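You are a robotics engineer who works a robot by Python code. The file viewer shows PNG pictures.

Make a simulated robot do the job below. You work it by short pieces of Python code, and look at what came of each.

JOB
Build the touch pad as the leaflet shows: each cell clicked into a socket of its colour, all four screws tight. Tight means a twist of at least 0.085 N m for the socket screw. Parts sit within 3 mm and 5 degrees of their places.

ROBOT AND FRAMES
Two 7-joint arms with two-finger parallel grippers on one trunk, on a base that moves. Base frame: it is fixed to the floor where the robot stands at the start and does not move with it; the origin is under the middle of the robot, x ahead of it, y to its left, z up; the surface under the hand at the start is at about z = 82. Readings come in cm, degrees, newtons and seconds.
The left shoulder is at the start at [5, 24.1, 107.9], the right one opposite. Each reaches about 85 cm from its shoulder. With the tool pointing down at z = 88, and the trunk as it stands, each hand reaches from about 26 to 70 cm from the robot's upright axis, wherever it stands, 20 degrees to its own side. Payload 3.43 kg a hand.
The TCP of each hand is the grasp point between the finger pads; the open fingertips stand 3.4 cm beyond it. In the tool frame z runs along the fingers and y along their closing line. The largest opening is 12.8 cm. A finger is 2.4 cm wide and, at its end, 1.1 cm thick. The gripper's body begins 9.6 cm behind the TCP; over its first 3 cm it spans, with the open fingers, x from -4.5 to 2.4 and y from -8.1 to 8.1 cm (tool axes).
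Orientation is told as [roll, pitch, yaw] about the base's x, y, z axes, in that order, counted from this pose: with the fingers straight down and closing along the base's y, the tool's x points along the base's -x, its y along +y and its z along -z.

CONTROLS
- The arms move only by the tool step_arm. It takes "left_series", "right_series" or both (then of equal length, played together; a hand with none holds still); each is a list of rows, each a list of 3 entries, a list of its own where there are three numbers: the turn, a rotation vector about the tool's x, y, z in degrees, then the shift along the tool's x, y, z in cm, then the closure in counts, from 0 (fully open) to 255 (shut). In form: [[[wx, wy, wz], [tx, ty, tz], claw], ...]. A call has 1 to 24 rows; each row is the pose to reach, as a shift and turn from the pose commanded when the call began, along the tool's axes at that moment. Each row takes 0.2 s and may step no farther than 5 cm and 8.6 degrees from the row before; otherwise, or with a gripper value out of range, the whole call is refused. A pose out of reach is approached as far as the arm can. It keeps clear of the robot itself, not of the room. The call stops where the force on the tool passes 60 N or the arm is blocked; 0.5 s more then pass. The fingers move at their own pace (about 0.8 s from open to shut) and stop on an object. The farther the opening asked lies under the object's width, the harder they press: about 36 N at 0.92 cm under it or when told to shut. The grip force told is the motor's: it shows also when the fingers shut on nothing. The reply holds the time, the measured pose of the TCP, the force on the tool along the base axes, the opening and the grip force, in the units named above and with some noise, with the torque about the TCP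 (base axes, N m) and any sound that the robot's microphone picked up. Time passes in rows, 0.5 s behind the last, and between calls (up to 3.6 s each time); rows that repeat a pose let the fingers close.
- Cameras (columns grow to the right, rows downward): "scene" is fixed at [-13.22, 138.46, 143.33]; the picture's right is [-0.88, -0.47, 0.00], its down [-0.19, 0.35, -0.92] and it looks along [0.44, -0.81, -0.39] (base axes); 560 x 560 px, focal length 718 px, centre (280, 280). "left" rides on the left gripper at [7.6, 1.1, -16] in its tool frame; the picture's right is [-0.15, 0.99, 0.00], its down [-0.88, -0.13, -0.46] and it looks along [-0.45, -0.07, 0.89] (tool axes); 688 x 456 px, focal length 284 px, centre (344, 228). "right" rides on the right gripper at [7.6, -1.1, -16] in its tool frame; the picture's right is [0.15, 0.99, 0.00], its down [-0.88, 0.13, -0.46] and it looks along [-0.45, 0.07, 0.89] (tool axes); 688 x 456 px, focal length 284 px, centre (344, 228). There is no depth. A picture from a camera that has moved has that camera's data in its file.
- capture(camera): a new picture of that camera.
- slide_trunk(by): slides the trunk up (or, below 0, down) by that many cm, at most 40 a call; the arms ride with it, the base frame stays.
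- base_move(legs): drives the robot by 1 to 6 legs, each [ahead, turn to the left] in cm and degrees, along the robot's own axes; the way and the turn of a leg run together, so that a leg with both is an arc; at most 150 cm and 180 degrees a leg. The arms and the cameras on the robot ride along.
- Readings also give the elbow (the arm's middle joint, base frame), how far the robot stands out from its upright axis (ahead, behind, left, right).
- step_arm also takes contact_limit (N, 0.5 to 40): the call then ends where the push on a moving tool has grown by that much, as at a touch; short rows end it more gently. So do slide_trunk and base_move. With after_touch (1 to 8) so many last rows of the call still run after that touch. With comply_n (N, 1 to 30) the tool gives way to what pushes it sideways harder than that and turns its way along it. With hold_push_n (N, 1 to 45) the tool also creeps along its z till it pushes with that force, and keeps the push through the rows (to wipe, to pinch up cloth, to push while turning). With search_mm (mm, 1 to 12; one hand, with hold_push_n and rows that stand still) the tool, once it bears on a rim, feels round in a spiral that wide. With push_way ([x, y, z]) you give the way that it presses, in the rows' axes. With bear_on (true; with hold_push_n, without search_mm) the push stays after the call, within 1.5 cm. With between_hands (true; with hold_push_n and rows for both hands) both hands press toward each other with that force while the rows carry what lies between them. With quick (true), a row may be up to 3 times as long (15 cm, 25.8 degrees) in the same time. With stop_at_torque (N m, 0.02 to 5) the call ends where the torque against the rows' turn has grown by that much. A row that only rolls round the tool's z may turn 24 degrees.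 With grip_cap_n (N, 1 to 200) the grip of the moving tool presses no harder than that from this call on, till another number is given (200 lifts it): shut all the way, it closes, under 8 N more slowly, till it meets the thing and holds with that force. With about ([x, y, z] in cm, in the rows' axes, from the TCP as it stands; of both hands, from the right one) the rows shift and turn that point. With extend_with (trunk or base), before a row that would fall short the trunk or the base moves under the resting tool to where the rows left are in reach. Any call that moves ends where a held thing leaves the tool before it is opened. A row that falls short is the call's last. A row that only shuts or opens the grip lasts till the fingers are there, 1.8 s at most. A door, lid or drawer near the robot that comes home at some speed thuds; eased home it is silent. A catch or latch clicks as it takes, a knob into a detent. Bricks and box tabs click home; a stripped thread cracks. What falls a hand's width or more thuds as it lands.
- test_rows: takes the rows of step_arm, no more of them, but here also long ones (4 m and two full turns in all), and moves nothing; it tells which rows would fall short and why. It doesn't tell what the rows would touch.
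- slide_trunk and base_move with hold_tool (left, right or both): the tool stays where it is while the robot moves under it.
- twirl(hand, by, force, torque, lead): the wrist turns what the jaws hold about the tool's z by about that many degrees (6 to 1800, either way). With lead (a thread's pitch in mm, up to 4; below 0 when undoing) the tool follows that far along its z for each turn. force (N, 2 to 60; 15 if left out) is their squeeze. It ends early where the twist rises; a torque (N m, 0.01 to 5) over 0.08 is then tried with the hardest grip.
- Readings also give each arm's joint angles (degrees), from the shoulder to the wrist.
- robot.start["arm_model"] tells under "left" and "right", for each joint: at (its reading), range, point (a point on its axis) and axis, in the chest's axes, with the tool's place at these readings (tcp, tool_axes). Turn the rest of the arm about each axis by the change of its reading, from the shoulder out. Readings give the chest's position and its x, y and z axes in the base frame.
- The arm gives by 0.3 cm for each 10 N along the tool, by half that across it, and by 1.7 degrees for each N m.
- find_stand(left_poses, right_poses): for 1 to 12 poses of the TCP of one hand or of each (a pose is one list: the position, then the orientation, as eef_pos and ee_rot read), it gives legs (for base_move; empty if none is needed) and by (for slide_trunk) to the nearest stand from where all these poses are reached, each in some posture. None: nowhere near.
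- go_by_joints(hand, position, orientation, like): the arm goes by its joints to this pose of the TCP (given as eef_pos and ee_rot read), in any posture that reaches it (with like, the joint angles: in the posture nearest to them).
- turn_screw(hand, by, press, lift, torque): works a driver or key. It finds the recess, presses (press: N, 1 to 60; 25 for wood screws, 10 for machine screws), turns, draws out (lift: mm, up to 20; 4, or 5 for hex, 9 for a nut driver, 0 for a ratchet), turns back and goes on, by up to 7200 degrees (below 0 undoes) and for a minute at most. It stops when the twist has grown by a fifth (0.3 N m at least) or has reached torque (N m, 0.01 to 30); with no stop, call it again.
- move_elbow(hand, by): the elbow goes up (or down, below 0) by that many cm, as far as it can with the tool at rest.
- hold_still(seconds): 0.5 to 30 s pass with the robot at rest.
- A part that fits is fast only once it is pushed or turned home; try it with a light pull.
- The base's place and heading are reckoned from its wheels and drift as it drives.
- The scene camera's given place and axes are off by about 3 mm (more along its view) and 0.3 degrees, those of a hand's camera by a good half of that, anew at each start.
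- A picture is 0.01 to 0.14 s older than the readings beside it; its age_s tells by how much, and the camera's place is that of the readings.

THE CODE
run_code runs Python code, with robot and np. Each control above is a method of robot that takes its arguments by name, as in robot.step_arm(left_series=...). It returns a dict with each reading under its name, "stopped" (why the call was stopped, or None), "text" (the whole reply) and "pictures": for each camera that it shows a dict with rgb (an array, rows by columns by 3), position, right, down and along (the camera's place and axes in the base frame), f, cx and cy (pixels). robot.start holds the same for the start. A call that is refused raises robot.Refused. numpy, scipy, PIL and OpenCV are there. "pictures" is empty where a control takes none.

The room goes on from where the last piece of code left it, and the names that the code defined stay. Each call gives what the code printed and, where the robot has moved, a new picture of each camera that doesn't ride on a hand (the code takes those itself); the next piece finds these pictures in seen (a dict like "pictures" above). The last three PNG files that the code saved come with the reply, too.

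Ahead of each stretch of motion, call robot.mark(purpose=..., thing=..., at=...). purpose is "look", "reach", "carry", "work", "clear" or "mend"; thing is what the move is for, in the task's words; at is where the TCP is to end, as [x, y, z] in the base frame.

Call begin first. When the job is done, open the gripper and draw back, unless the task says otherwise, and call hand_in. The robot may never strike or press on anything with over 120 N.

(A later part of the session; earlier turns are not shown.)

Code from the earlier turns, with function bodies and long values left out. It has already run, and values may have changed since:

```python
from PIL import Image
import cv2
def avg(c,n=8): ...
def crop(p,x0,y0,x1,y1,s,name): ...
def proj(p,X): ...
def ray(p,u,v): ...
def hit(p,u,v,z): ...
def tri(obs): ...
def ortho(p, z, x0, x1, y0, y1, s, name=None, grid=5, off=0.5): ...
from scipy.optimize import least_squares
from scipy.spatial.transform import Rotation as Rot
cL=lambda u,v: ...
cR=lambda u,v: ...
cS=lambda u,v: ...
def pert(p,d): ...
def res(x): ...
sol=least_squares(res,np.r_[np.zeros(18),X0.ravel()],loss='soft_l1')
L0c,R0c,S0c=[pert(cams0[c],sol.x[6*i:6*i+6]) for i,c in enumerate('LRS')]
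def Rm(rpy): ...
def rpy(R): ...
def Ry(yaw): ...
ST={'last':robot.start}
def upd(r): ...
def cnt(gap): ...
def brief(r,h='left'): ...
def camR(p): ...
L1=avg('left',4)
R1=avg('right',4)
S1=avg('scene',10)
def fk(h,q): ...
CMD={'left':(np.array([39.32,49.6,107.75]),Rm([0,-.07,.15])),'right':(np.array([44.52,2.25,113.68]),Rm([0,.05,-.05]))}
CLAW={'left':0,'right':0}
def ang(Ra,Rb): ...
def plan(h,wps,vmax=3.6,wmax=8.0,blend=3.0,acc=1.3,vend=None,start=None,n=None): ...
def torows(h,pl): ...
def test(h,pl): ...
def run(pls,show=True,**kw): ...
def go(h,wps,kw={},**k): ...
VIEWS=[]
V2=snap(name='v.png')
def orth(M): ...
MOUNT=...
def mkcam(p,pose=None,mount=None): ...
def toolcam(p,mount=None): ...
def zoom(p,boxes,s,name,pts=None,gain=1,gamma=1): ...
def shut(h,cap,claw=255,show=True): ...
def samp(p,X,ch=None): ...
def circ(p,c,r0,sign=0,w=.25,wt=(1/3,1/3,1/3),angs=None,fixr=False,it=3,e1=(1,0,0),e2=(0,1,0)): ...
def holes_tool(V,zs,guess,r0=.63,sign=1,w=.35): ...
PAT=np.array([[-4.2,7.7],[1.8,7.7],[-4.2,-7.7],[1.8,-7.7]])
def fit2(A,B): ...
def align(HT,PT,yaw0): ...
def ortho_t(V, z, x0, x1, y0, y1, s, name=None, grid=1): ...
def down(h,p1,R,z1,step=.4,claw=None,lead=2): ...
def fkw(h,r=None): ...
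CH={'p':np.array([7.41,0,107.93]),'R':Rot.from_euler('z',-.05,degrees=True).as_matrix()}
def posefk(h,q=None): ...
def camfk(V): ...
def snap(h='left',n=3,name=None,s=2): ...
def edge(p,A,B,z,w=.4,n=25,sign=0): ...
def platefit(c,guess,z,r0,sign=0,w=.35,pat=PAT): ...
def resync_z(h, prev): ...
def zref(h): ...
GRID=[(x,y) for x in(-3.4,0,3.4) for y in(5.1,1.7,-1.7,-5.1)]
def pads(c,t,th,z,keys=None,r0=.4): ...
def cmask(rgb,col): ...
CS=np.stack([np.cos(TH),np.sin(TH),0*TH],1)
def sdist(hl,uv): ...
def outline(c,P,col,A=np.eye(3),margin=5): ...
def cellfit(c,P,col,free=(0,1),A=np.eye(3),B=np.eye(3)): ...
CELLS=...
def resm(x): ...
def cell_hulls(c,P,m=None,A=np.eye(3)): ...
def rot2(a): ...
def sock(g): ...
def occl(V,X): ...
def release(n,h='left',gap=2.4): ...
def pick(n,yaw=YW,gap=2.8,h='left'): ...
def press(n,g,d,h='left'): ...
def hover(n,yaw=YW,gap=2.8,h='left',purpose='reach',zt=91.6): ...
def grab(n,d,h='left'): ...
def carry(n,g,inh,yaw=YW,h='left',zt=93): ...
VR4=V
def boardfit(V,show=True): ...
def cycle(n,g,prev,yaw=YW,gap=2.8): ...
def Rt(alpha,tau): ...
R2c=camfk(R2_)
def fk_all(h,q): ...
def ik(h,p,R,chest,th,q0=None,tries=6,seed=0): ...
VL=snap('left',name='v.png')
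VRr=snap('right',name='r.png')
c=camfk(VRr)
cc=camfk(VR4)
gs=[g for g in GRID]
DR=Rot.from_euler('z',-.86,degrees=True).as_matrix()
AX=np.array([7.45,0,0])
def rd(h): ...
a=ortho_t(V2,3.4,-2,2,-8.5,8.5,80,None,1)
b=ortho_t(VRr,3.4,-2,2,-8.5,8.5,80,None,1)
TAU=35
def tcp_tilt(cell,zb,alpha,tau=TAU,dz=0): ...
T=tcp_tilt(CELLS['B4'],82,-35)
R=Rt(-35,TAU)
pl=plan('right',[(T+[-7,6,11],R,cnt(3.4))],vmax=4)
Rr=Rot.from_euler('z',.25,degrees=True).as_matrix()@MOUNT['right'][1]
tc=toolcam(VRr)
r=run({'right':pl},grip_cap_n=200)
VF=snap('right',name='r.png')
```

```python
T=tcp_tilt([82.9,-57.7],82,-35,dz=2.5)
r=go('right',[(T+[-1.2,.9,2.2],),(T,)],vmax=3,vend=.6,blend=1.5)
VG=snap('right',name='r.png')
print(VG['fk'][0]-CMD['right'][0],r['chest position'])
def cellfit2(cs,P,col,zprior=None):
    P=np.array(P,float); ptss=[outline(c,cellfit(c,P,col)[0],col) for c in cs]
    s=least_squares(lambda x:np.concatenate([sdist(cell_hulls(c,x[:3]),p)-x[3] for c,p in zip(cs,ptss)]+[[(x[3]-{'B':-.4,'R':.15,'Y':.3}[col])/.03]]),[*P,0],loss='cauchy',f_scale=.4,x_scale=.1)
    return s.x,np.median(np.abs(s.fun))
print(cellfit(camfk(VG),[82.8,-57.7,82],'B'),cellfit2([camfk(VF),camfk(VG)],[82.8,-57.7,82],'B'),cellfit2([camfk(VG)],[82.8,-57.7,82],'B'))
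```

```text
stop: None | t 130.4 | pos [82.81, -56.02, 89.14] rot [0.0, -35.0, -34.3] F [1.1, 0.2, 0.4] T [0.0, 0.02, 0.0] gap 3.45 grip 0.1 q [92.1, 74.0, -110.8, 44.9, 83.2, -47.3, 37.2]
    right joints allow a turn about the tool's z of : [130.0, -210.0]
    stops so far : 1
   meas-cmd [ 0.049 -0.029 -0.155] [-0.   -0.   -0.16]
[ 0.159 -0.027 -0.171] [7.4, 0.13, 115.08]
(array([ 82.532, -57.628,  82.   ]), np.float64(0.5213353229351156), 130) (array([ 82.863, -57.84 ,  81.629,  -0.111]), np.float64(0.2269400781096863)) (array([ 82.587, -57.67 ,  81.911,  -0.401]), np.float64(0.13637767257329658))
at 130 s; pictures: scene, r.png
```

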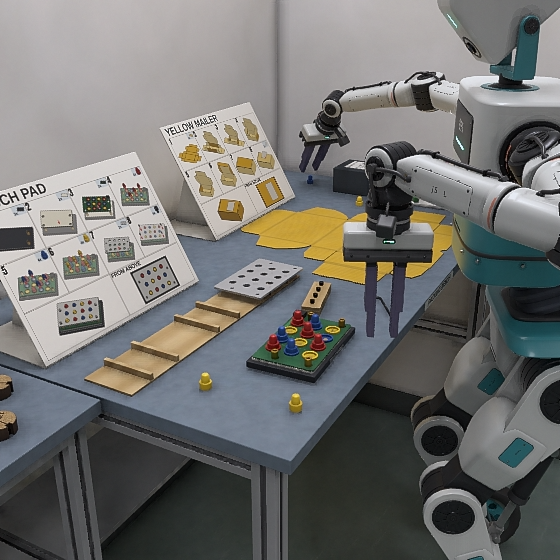

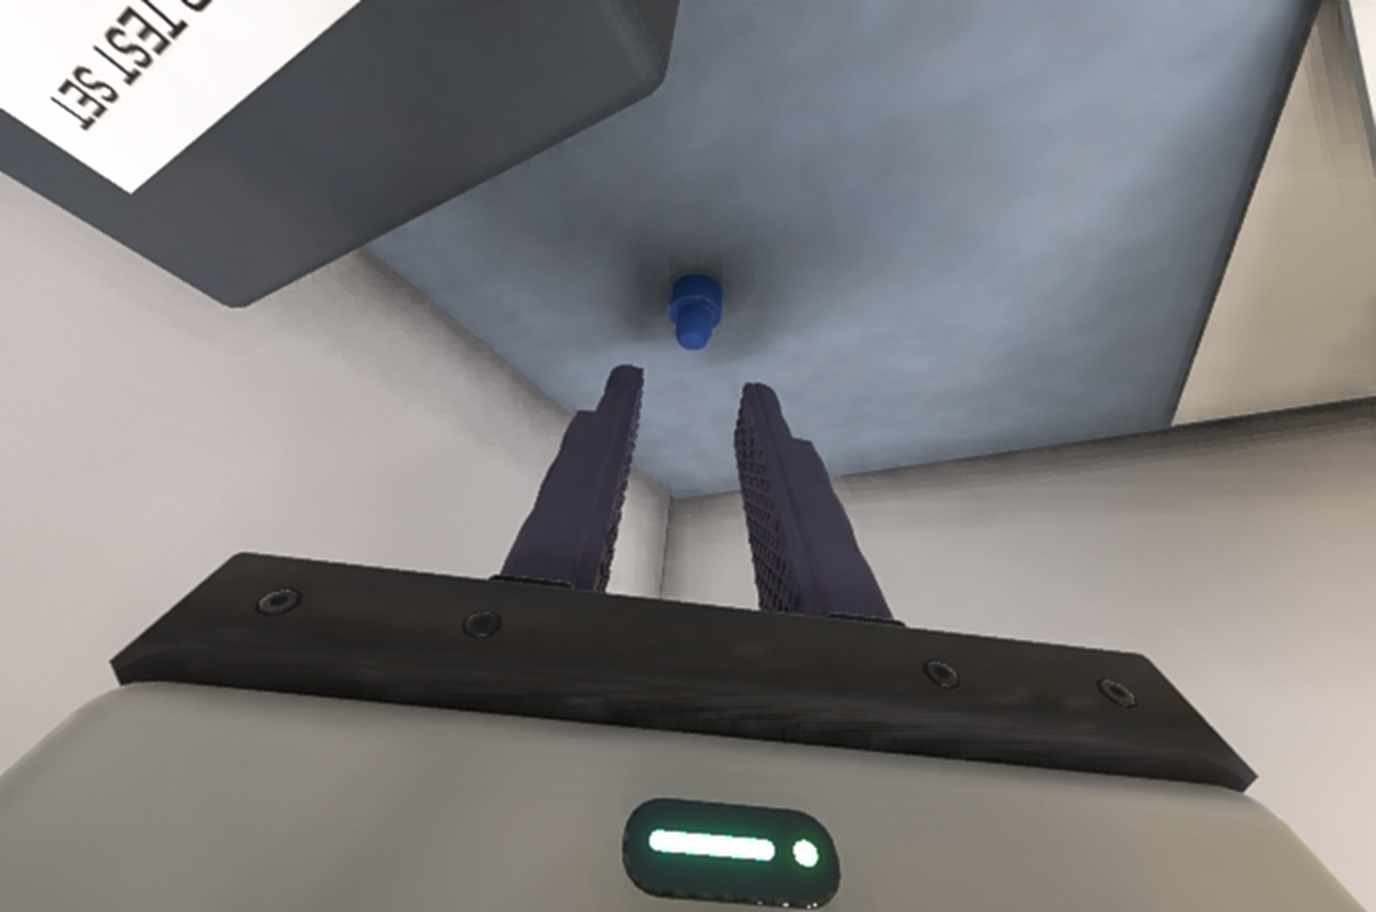

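```python
P=cellfit(camfk(VG),[82.7,-57.7,81.87],'B')[0]; print(P)
T=tcp_tilt(P[:2],81.87,-35,dz=.03); o=VG['fk'][0]-CMD['right'][0]; Tc=T-o; p0,R=CMD['right']
r=run({'right':down('right',np.array([*Tc[:2],p0[2]-.4]),R,Tc[2],lead=1,step=.5)},contact_limit=4)
VH=snap('right'); c=camfk(VH)
print(VH['fk'][0],T,cellfit2([camfk(VG),c],P,'B'),cellfit2([c],P,'B'),cellfit(c,P,'B'))
zoom(VH,[(300,150,400,240)],10,'r.png',gamma=.7)
```

```text
[ 82.635 -57.701  81.87 ]
stop: None | t 132.0 | pos [82.38, -55.98, 86.73] rot [0.0, -35.0, -34.4] F [1.7, 0.5, -0.7] T [0.02, -0.02, -0.03] gap 3.45 grip 0.0 q [88.2, 74.1, -111.1, 45.6, 83.8, -43.8, 39.2]
    right joints allow a turn about the tool's z of : [130.0, -210.0]
    stops so far : 1
   meas-cmd [ 0.045 -0.008 -0.135] [-0.   -0.   -0.26]
[ 81.6   -57.067  86.599] [ 81.686 -57.037  86.695] (array([ 82.563, -57.68 ,  81.922,  -0.397]), np.float64(0.21839791318511226)) (array([ 82.547, -57.692,  81.925,  -0.402]), np.float64(0.17243369938901137)) (array([ 82.618, -57.729,  81.87 ]), np.float64(0.3594693801920812), 137)
at 132 s; pictures: scene, r.png
```

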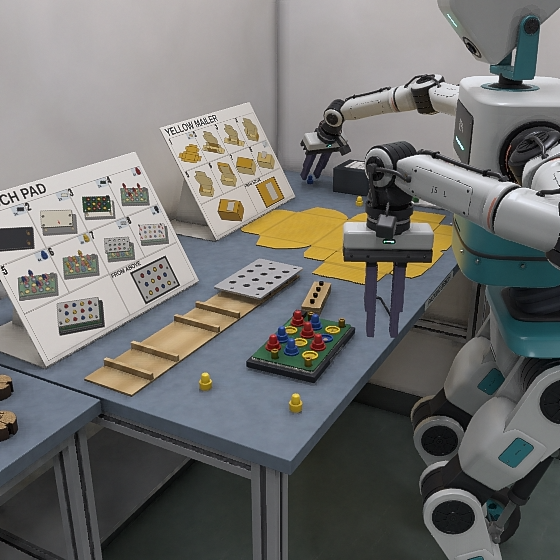

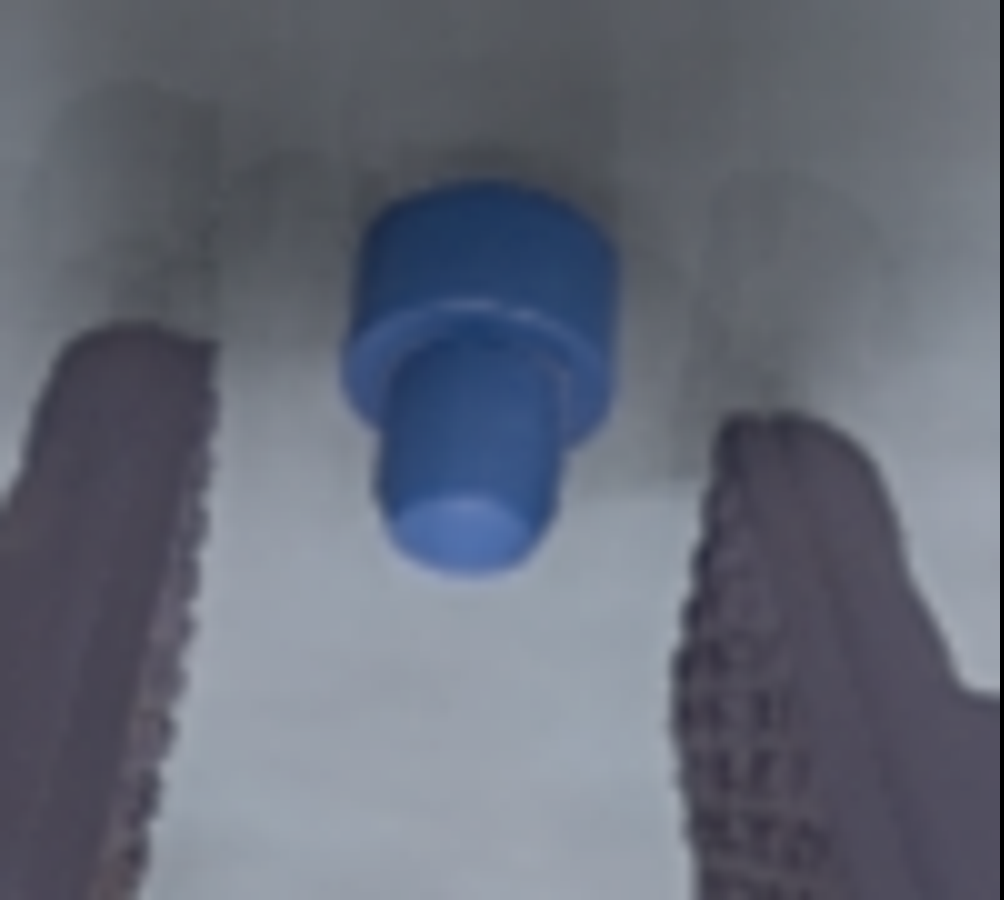

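```python
p0,R=CMD['right']; p1=p0+[0,0,.15]
r=run({'right':[(p1,R,CLAW['right']),(p1,R,255)]},grip_cap_n=28)
VI=snap('right'); c=camfk(VI)
zoom(VI,[(300,150,400,240)],10,'r.png',proj(c,np.vstack([CS[::2]*1.0+[82.56,-57.68,82.15],CS[::2]*1.0+[82.56,-57.68,83.17],CS[::2]*.53+[82.56,-57.68,84.46]])),gamma=.7)
t,Rf=VI['fk']; print(t,Rf.T@(np.array([82.56,-57.68,81.92])-t))
```

```text
stop: None | t 133.5 | pos [82.28, -56.09, 87.01] rot [0.0, -35.0, -34.3] F [0.4, 0.6, -0.7] T [0.03, 0.04, 0.01] gap 1.24 grip 25.5 q [88.7, 74.4, -110.9, 46.1, 83.4, -44.2, 39.2]
    right joints allow a turn about the tool's z of : [130.0, -210.0]
    stops so far : 1
   meas-cmd [-0.057 -0.117 -0.005] [-0.   -0.   -0.16]
[ 81.619 -56.972  86.905] [ 1.9   -0.048  4.756]
at 134 s; pictures: scene, r.png
```

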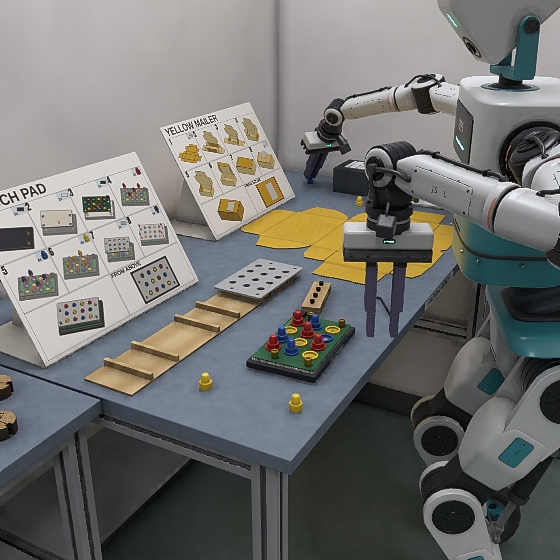

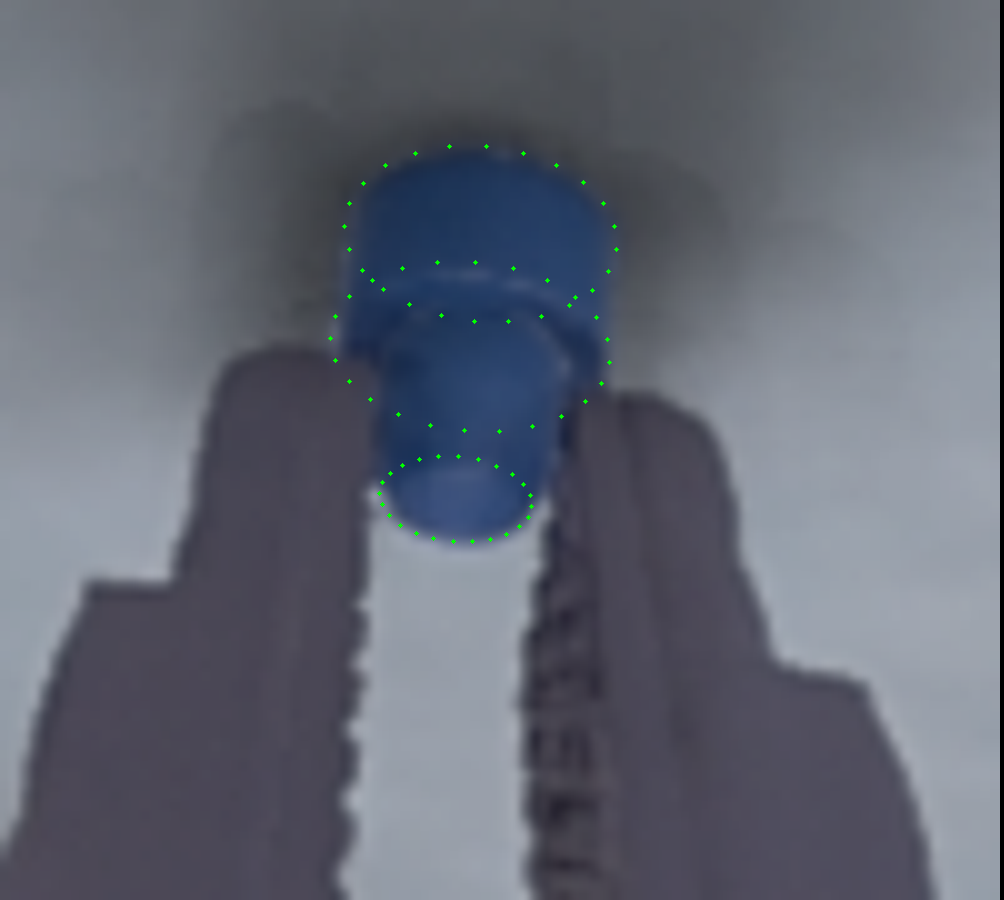

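```python
robot.mark(purpose='carry',thing='blue cell',at=[33.1,36.5,89])
p0,R=CMD['right']
pl=plan('right',[(p0+[0,0,5],),([73,-46,99],),([71,-3,100],Rt(62,TAU))],vmax=4,blend=4)
print(len(pl),test('right',pl))
r=run({'right':pl})
VJ=snap('right',name='r.png')
```

```text
20 every row is in reach
stop: None | t 137.9 | pos [71.06, -1.98, 99.95] rot [0.4, -35.1, 62.6] F [0.0, 0.2, -0.2] T [0.01, -0.04, 0.02] gap 1.24 grip 25.3 q [104.8, 61.9, -102.3, 95.4, 101.9, -55.5, -8.0]
    right joints allow a turn about the tool's z of : [180.0, -160.0]
    stops so far : 1
   meas-cmd [ 0.063  0.145 -0.05 ] [ 0.243  0.242 -0.03 ]
at 138 s; pictures: scene, r.png
```

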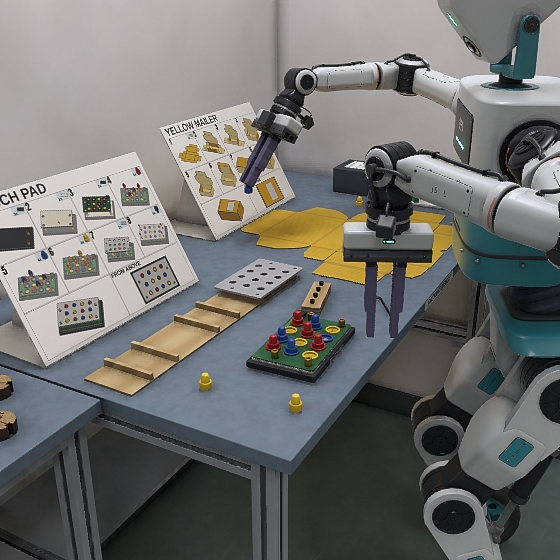

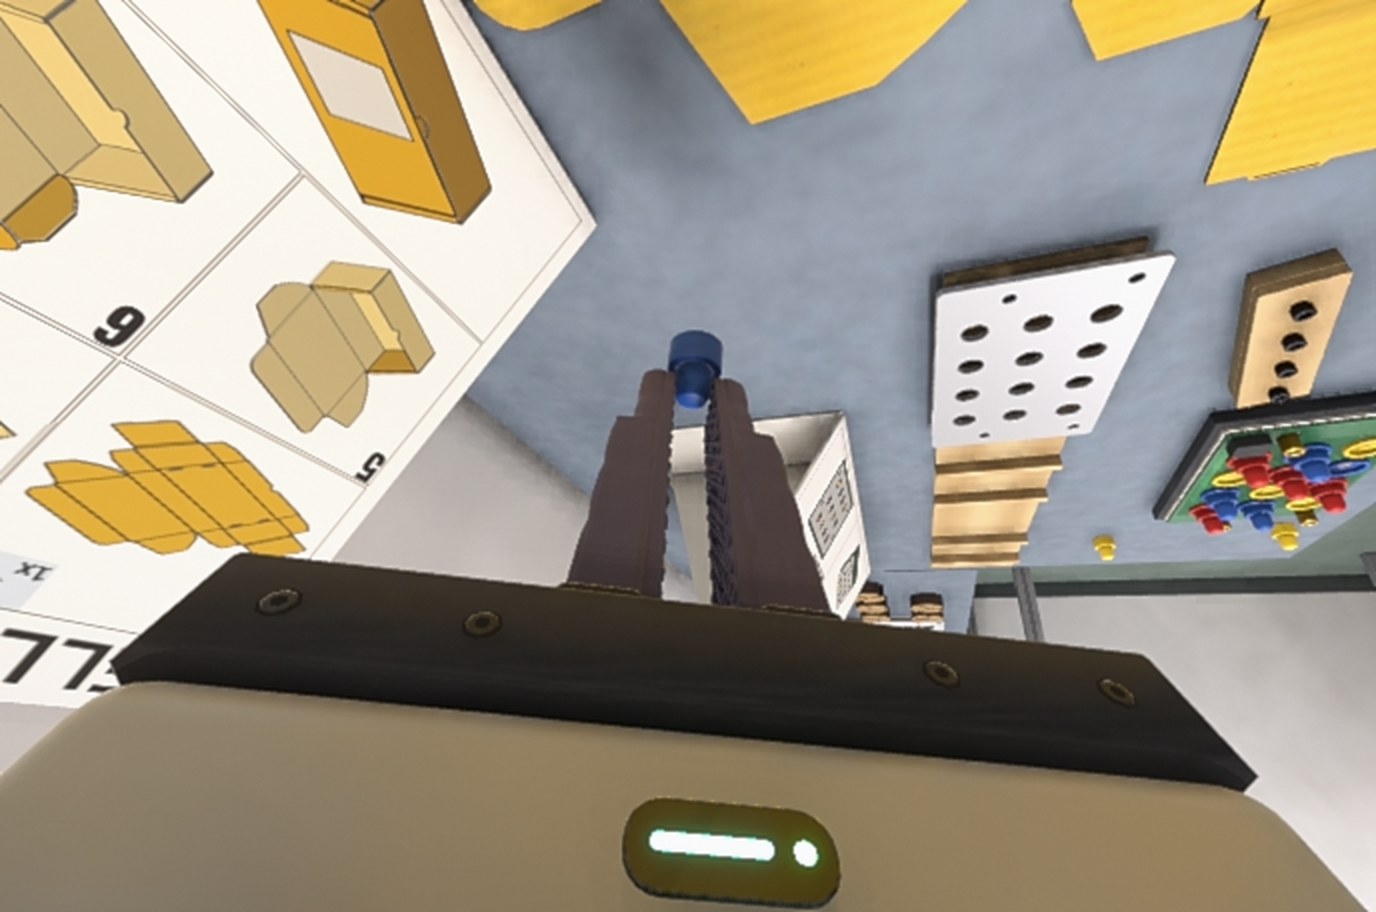

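```python
def covermap(cams,name='cov.png',x0=20,x1=104,y0=-74,y1=130,s=7):
    H=int((x1-x0)*s);W=int((y1-y0)*s)
    xs=x1-(np.arange(H)+.5)/s; ys=y1-(np.arange(W)+.5)/s; Y,X=np.meshgrid(ys,xs); P=np.stack([X,Y,np.full_like(X,82.3)],-1)
    free=np.zeros((H,W),bool)
    for c in cams:
        uv=proj(c,P).astype(np.float32); front=((P-c['position'])@c['along'])>1
        im=cv2.remap(c['rgb'].astype(np.float32),uv[...,0]-.5,uv[...,1]-.5,cv2.INTER_LINEAR); sm=im.sum(2)+1
        r_,g_,b_=[im[...,k]/sm for k in range(3)]
        free|=front&(sm>220)&(b_-r_>.03)&(b_-r_<.13)&(g_-r_>.008)&(b_>g_)
    base=ortho(R2c,82,x0,x1,y0,y1,s,None,10)[:H,:W]; out=(base*.5).astype(np.uint8); out[free]=[200,255,200]
    for x in range(30,101,10):
        for y in range(-70,130,10): cv2.drawMarker(out,(int((y1-y)*s),int((x1-x)*s)),(255,0,255),cv2.MARKER_CROSS,5,1)
    Image.fromarray(out).save(name)
covermap([camfk(V) for V in VIEWS]+[L0c,R0c,S0c,L1,R1,pert(S1,sol.x[12:18])])
zoom(VJ,[(270,180,440,320)],8,'r.png')
```

```text
at 138 s; pictures: cov.png, r.png
```

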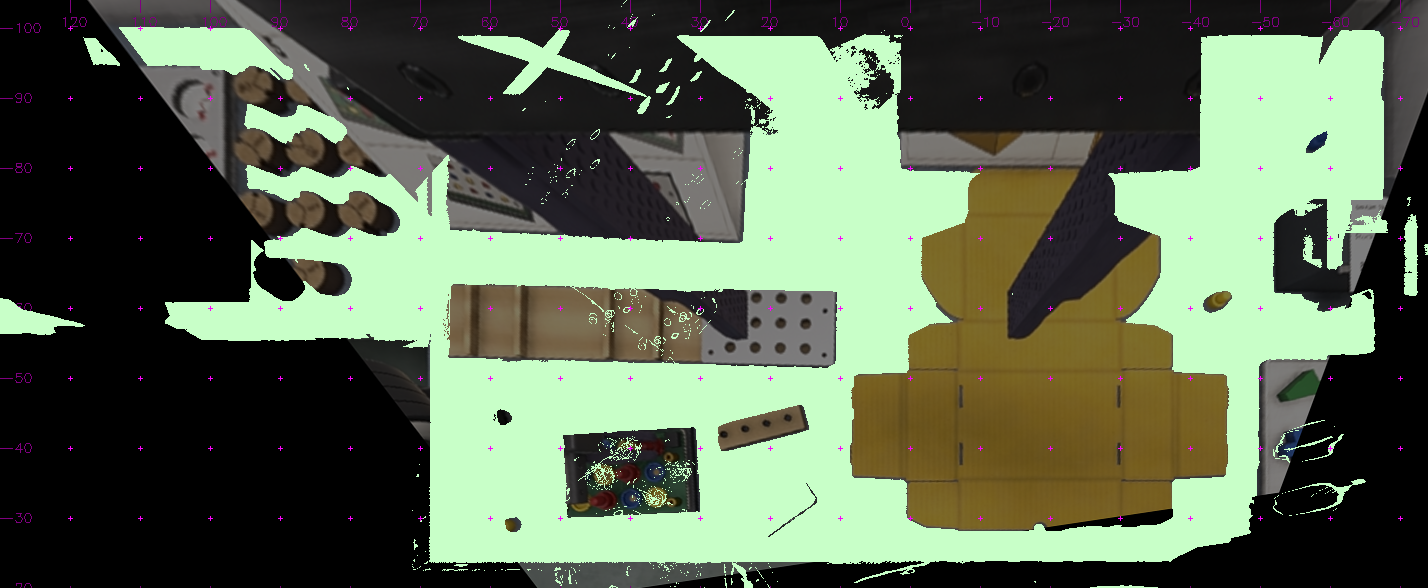

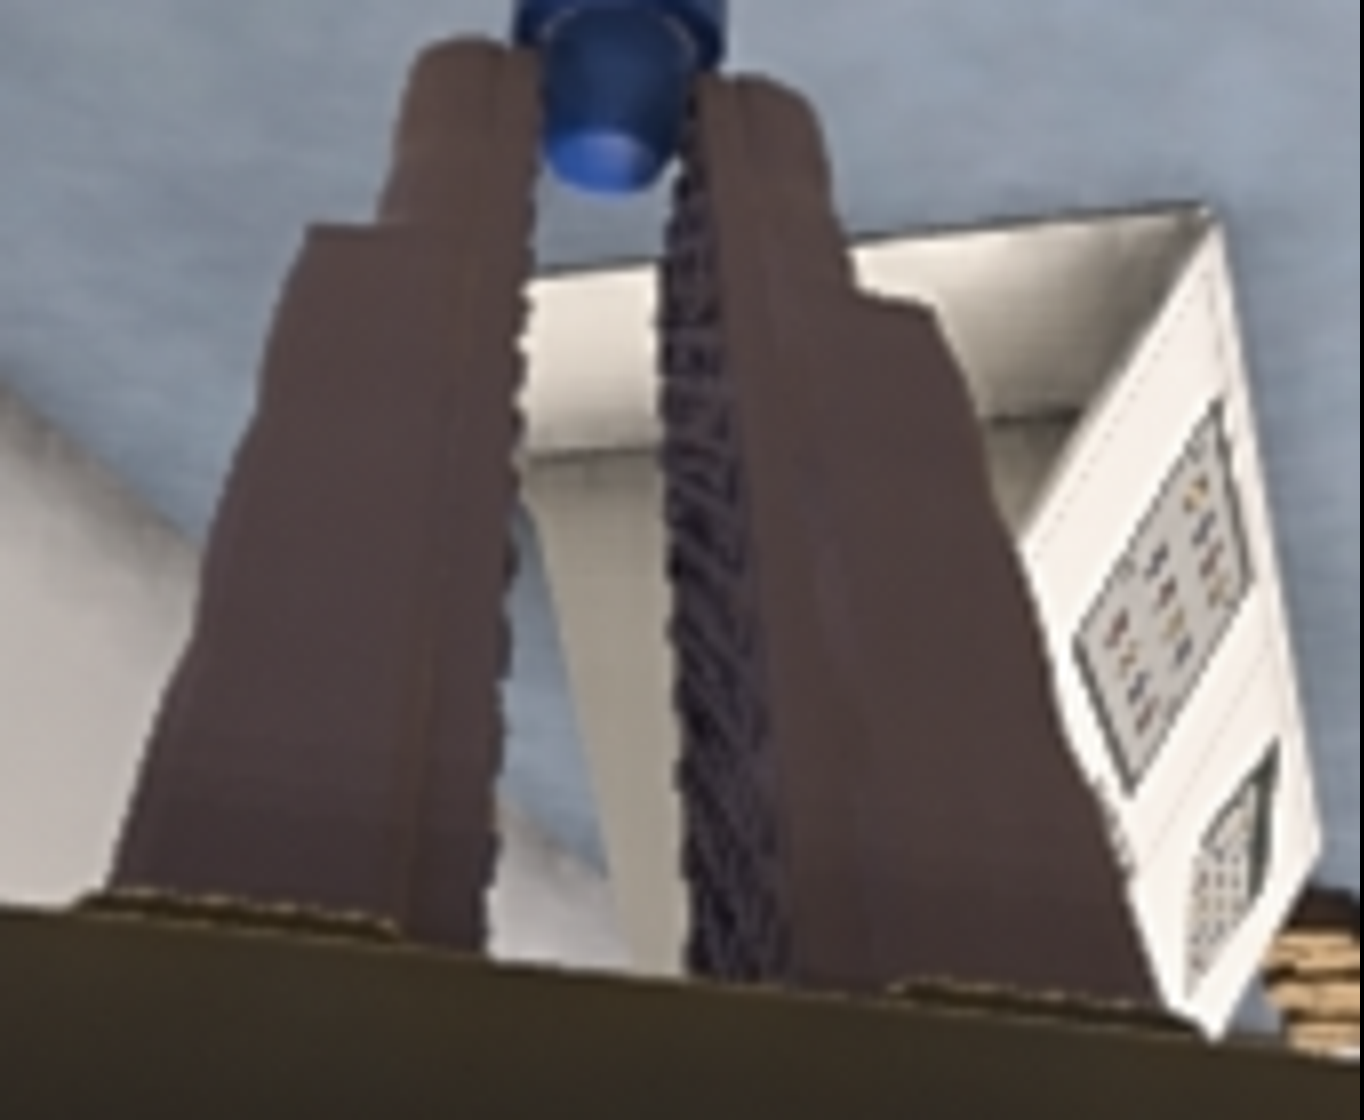

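```python
pl=plan('right',[([68,3,99.5],Rt(93,TAU))],vmax=4)
print(len(pl),test('right',pl))
r=run({'right':pl})
VK=snap('right',name='r.png')
```

```text
7 every row is in reach
stop: None | t 139.7 | pos [67.85, 3.73, 99.51] rot [0.2, -35.0, 93.6] F [-0.5, 0.1, -0.3] T [0.03, 0.02, -0.02] gap 1.24 grip 25.0 q [98.5, 51.6, -96.0, 82.8, 118.8, -64.9, -44.2]
    right joints allow a turn about the tool's z of : [240.0, -130.0]
    stops so far : 1
   meas-cmd [-0.061 -0.097  0.01 ] [-0.008  0.164 -0.145]
at 140 s; pictures: scene, r.png
```

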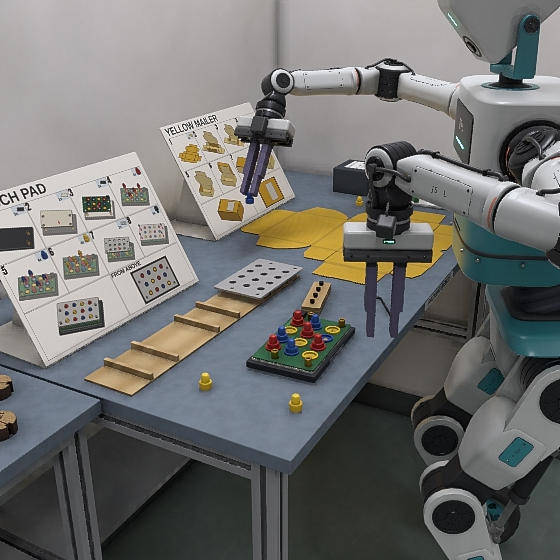

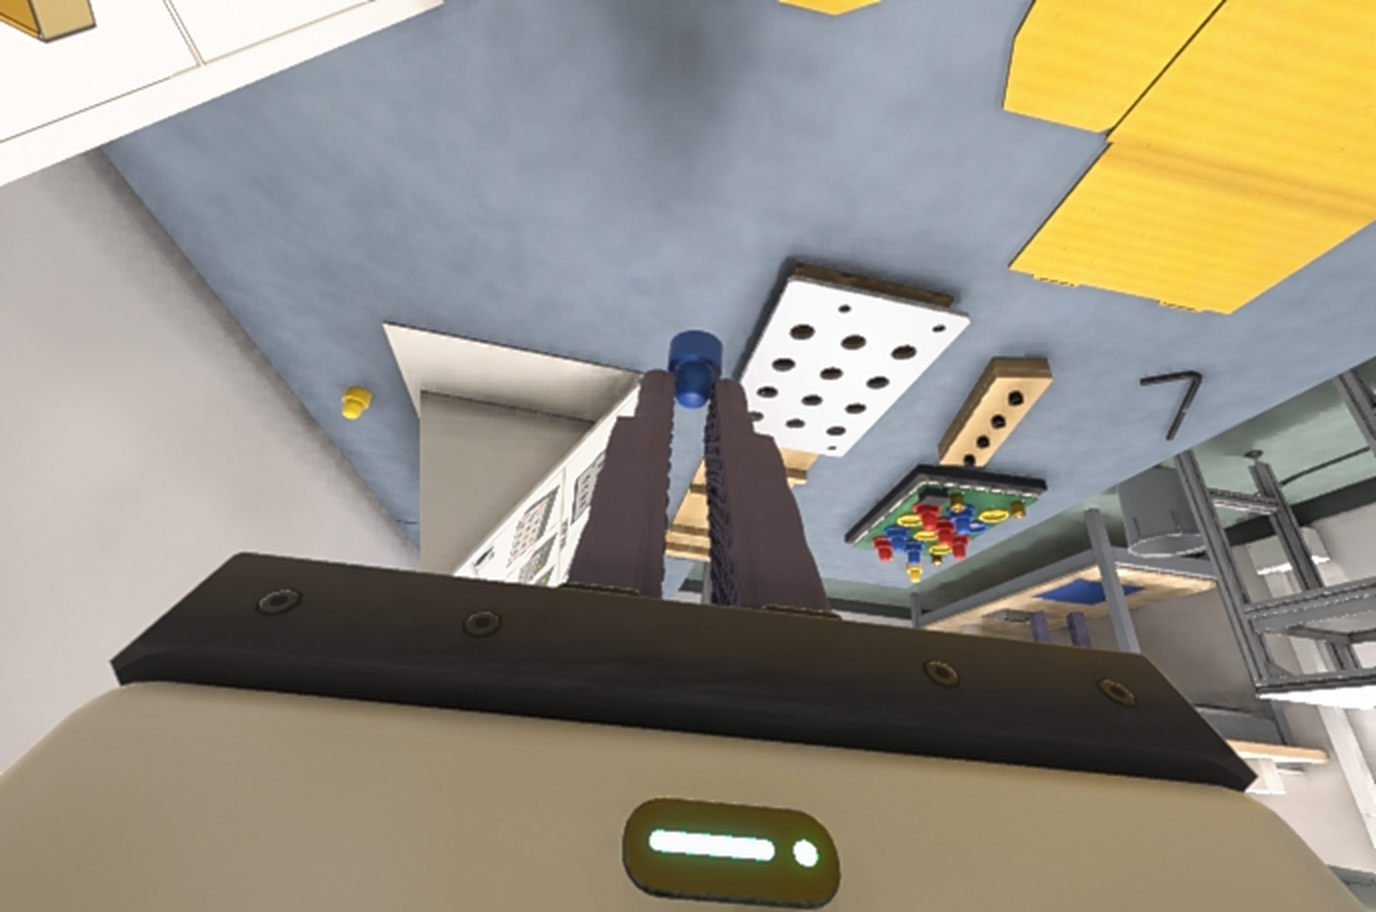

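```python
c=camfk(VK)
g=hit(c,357/2,400/2,82.9); print(g); o=cellfit(c,[*g[:2],81.95],'Y'); print(o); CELLS['Y4']=o[0][:2]
for nm,uv in dict(footBackRight=(384,323),footFrontRight=(645,374),finBack=(421,392),finFront=(597,424),wall1=(103,150),wall2=(300,412),wall3=(395,520)).items(): print(nm,hit(c,uv[0]/2,uv[1]/2,82.1))
cc=camfk(VR4); print('foot',hit(cc,1258/2,32/2,82.1),hit(cc,672/2,63/2,82.1),'wall',hit(cc,1270/2,672/2,82),hit(cc,1375/2,458/2,82))
print('leaf top right',tri([(S0c,950/7,145+45/7),(camfk(VRr),566/2,587/2)]))
A_=hit(S0c,325/7,145+1555/7,82.2);B_=hit(S0c,1392/7,145+945/7,82.2); e=(B_-A_)/np.linalg.norm(B_-A_); d_=ray(S0c,950/7,145+45/7); C_=S0c['position']+d_*((B_-S0c['position'])@e)/(d_@e); print(A_,B_,C_)
A2=hit(S0c,540/2.5,601/2.5,82.2);B2=hit(S0c,738/2.5,497/2.5,82.2); e=(B2-A2)/np.linalg.norm(B2-A2); d_=ray(S0c,399/2.5,321/2.5); C2=S0c['position']+d_*((A2-S0c['position'])@e)/(d_@e); print('mailer leaflet',A2,B2,C2)
zoom(VK,[(140,140,340,300)],7,'r.png')
```

```text
[93.234 33.148 82.9  ]
(array([93.286, 33.204, 81.95 ]), np.float64(0.1594490235028161), 59)
footBackRight [88.234 22.69  82.1  ]
footFrontRight [69.27  23.589 82.1  ]
finBack [87.748 31.492 82.1  ]
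finFront [72.716 32.273 82.1  ]
wall1 [99.304 11.796 82.1  ]
wall2 [100.388  38.581  82.1  ]
wall3 [99.512 66.729 82.1  ]
foot [88.515 22.808 82.1  ] [69.132 23.792 82.1  ] wall [99.903 -7.965 82.   ] [99.651  5.799 82.   ]
leaf top right (array([ 74.317,  23.626, 103.642]), [array([38.5, 29.9]), array([-4.5, 59.2])])
[71.689 65.402 82.2  ] [70.115 22.767 82.2  ] [ 84.92   22.221 108.395]
mailer leaflet [80.42   0.363 82.2  ] [ 79.323 -39.784  82.2  ] [ 95.688  -0.054 108.234]
at 140 s; pictures: r.png
```

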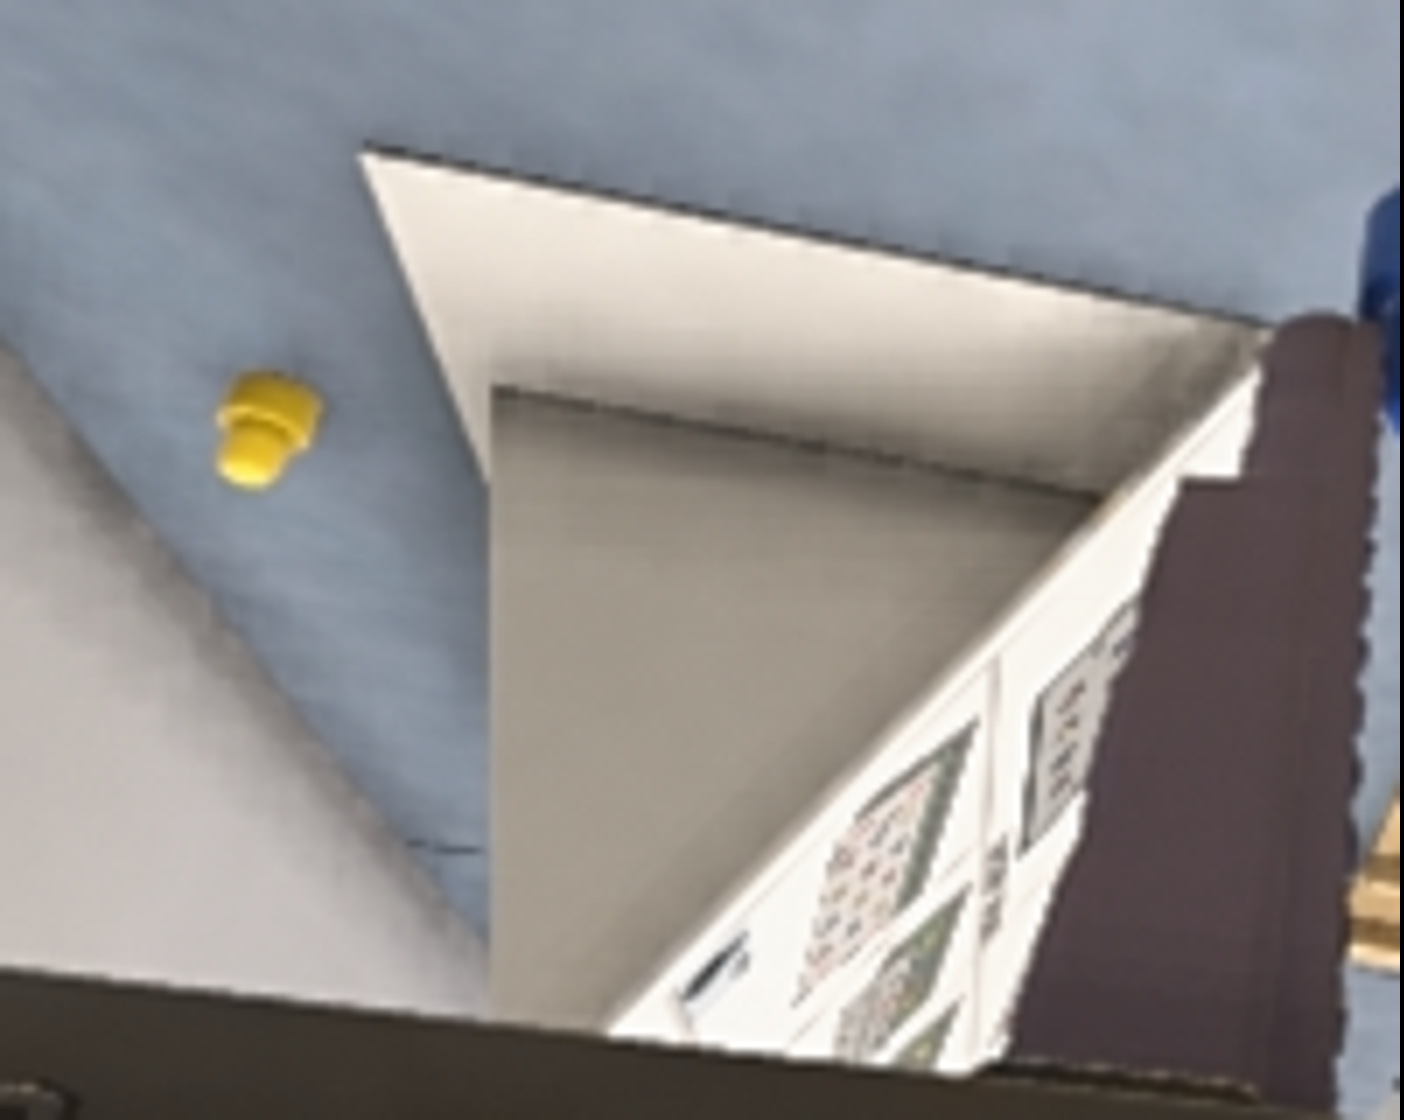

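```python
def inhand(V,guess,A,col):
    tc=toolcam(V); pts=outline(tc,np.array(guess),col,A)
    keep=np.array([ (np.linalg.norm(samp_uv(V,p))>=0) for p in pts])
    return pts
AT=Rt(0,TAU).T   # world axes in tool frame at the lean
tc=toolcam(VK); pts=outline(tc,np.array([1.87,0,4.76]),'B',AT); pts=pts[(pts[:,1]<182)|(pts[:,1]>199)]
s=least_squares(lambda x:np.r_[sdist(cell_hulls(tc,x[:3],A=AT),pts)+.4,(x[:3]-[1.87,0,4.76])/.1],[1.87,0,4.76],loss='cauchy',f_scale=.4); print(s.x,np.median(np.abs(s.fun)))
INH=np.array([s.x[0],0,s.x[2]])
R=Rt(93.06,TAU); g=(-3.4,-1.7)
T=np.array([*sock(g),84.0+1.0])-R@INH; print(T)
robot.mark(purpose='carry',thing='blue cell',at=[round(float(v),1) for v in T-[0,0,1]])
pl=plan('right',[(T+[0,0,4],R),(T,)],vmax=3.6,blend=2,vend=.4)
print(len(pl),test('right',pl))
r=run({'right':pl})
VM=snap('right'); crop(VM,200,60,500,300,4,'r.png'); print(VM['fk'][0]-CMD['right'][0],r['chest position']); x=boardfit(VM)
S=avg('scene',6); crop(S,270,290,365,385,10,'s.png')
```

```text
[ 1.698 -0.002  5.229] 0.17164975970872265
[33.091 36.094 90.257]
20 every row is in reach
stop: None | t 144.0 | pos [32.39, 36.57, 90.22] rot [0.0, -34.9, 93.9] F [0.2, 0.4, 1.1] T [0.03, 0.0, -0.02] gap 1.24 grip 24.8 q [100.3, -8.5, -108.2, 92.9, 75.8, -40.8, 41.8]
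    right joints allow a turn about the tool's z of : [160.0, -200.0]
    stops so far : 1
   meas-cmd [-0.115  0.177 -0.037] [-0.1   -0.005 -0.02 ]
[-0.08   0.056  0.249] [7.35, 0.0, 114.84]
board 3 3 [36.483 39.67   3.011 -0.016] res 0.2653903762916343
at 144 s; pictures: scene, r.png, s.png
```

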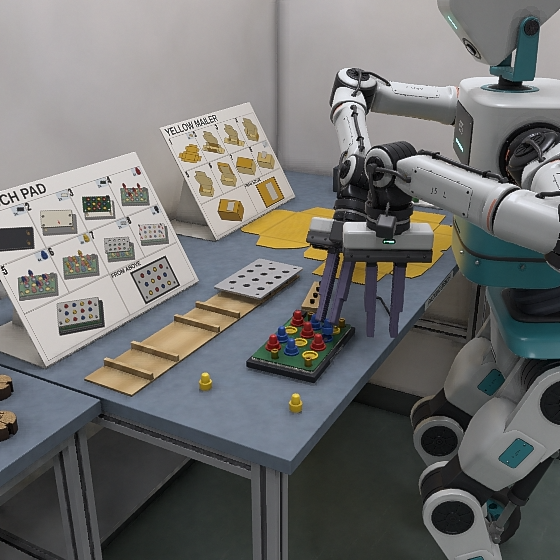

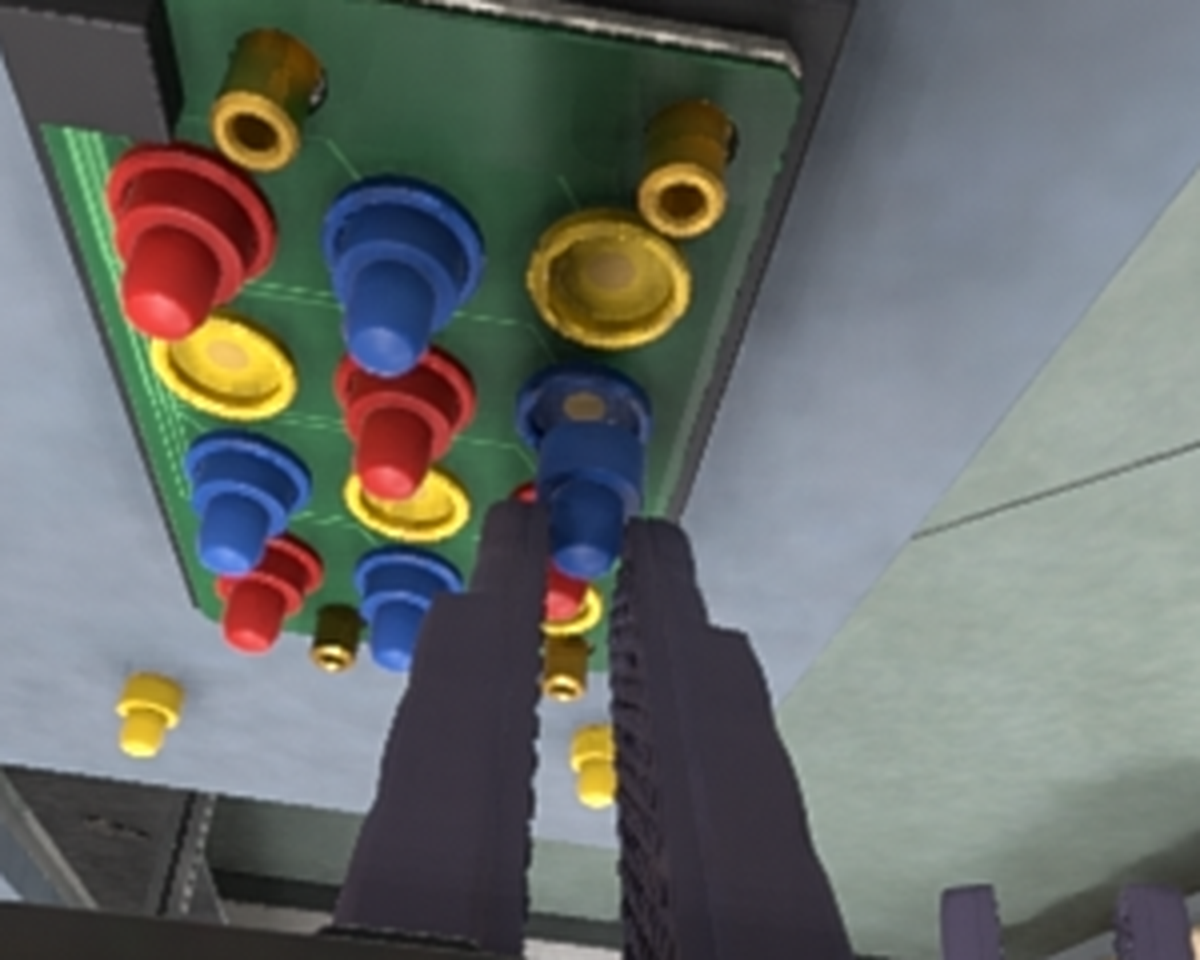

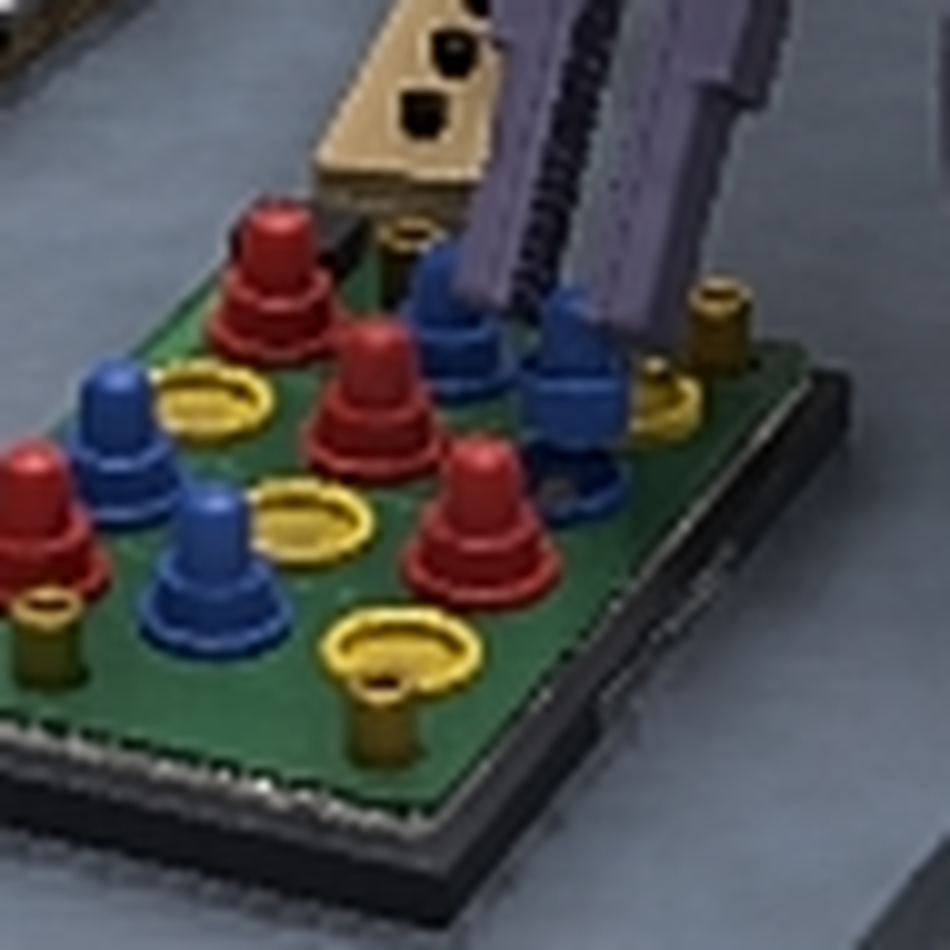

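```python
SB=dict(S); 
for k in('position','right','down','along'): SB[k]=S0c[k]
def tie(c,feats,prior_t=.3,prior_r=.3,show=True):
    """feats: (X,r0,sign,wt,w): correct the camera so that these circles are met"""
    for it in range(2):
        obs=[]
        for X,r0,sg,wt,w in feats:
            o=circ(c,X,r0,sg,w,wt=wt); 
            if abs(o[1]-r0)<.12 and o[2]<.05: obs.append((X,proj(c,o[0])))
        Xs=np.array([o[0] for o in obs]); U=np.array([o[1] for o in obs])
        s=least_squares(lambda x:np.r_[((proj(pert(c,x),Xs)-U)/.25).ravel(),x[:3]/prior_t,x[3:]/prior_r],np.zeros(6),loss='soft_l1')
        c=pert(c,s.x)
        if show: print('tie',len(obs),s.x,np.abs(s.fun[:-6]).max()*.25)
    return c
ZPAD=84.16
fy=lambda g:(np.array([*sock(g),ZPAD+.39]),1.31,-1,(.7,.3,-.7),.4)
fp=lambda g:(np.array([*sock(g),ZPAD+1.2]),.36,1,(.5,.5,0),.25)
print([proj(SB,fy(g)[0])*10-[2700,2900] for g in[(-3.4,5.1),(0,1.7),(3.4,-1.7)]],[proj(SB,fp(g)[0])*10-[2700,2900] for g in PAT])
cS_=tie(SB,[fy(g) for g in[(-3.4,5.1),(0,1.7),(3.4,-1.7)]],.2,.1)
print([proj(cS_,fp(g)[0])*10-[2700,2900] for g in PAT])
cR_=tie(camfk(VM),[fy(g) for g in[(-3.4,-5.1),(0,1.7),(3.4,-1.7)]]+[fp(g) for g in PAT]+[(np.array([*sock((-3.4,-1.7)),ZPAD]),.4,-1,(.5,.3,-.3),.25)],.3,.2)
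t,Rf=VM['fk']
def cellpts(P): return np.vstack([CS[::2]*1.0+P+[0,0,.23],CS[::2]*1.0+P+[0,0,1.25],CS[::2]*.53+P+[0,0,2.54]])
dC=cR_['position']-camfk(VM)['position']; Rc=camR(cR_)@camR(camfk(VM)).T
def held(inh): return cR_['position']+Rc@(t+Rf@np.array(inh)-camfk(VM)['position'])
for inh in([1.87,0,4.76],[1.70,0,5.23]): print(inh,held(inh),held(inh)[:2]-sock((-3.4,-1.7)))
P=held([1.87,0,4.76]); ref=np.array([*sock((-3.4,1.7)),ZPAD-.2]); ref2=np.array([*sock((0,-1.7)),ZPAD-.2])
zoom(cS_,[(295,310,345,360)],20,'s.png',proj(cS_,np.vstack([cellpts(P),cellpts(ref),cellpts(ref2)])),gain=1.3)
zoom(cR_,[(270,95,380,215)],9,'r.png',proj(cR_,np.vstack([cellpts(P),cellpts(ref2),cellpts(np.array([*sock((0,-5.1)),ZPAD-.2]))])),gain=1.3)
```

```text
[array([406.89 , 646.115]), array([303.171, 516.907]), array([206.23 , 396.142])] [array([389.442, 683.936]), array([ 56.307, 607.866]), array([729.701, 299.004]), array([422.69 , 237.284])]
tie 1 [-0.031 -0.036  0.033 -0.023  0.001 -0.02 ] 0.011277590241263624
tie 2 [ 0.003 -0.013  0.001  0.01   0.015  0.015] 0.19765727433554048
[array([384.795, 687.187]), array([ 51.703, 610.964]), array([725.476, 302.038]), array([418.506, 240.184])]
tie 6 [-0.282 -0.107 -0.139  0.134  0.06  -0.485] 2.3002498390970914
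tie 6 [-0.068 -0.146 -0.194  0.574 -0.096 -0.055] 1.0114982053420079
[1.87, 0, 4.76] [32.756 37.277 85.403] [-0.249 -0.424]
[1.7, 0, 5.23] [32.738 37.689 85.121] [-0.268 -0.012]
at 144 s; pictures: s.png, r.png
```

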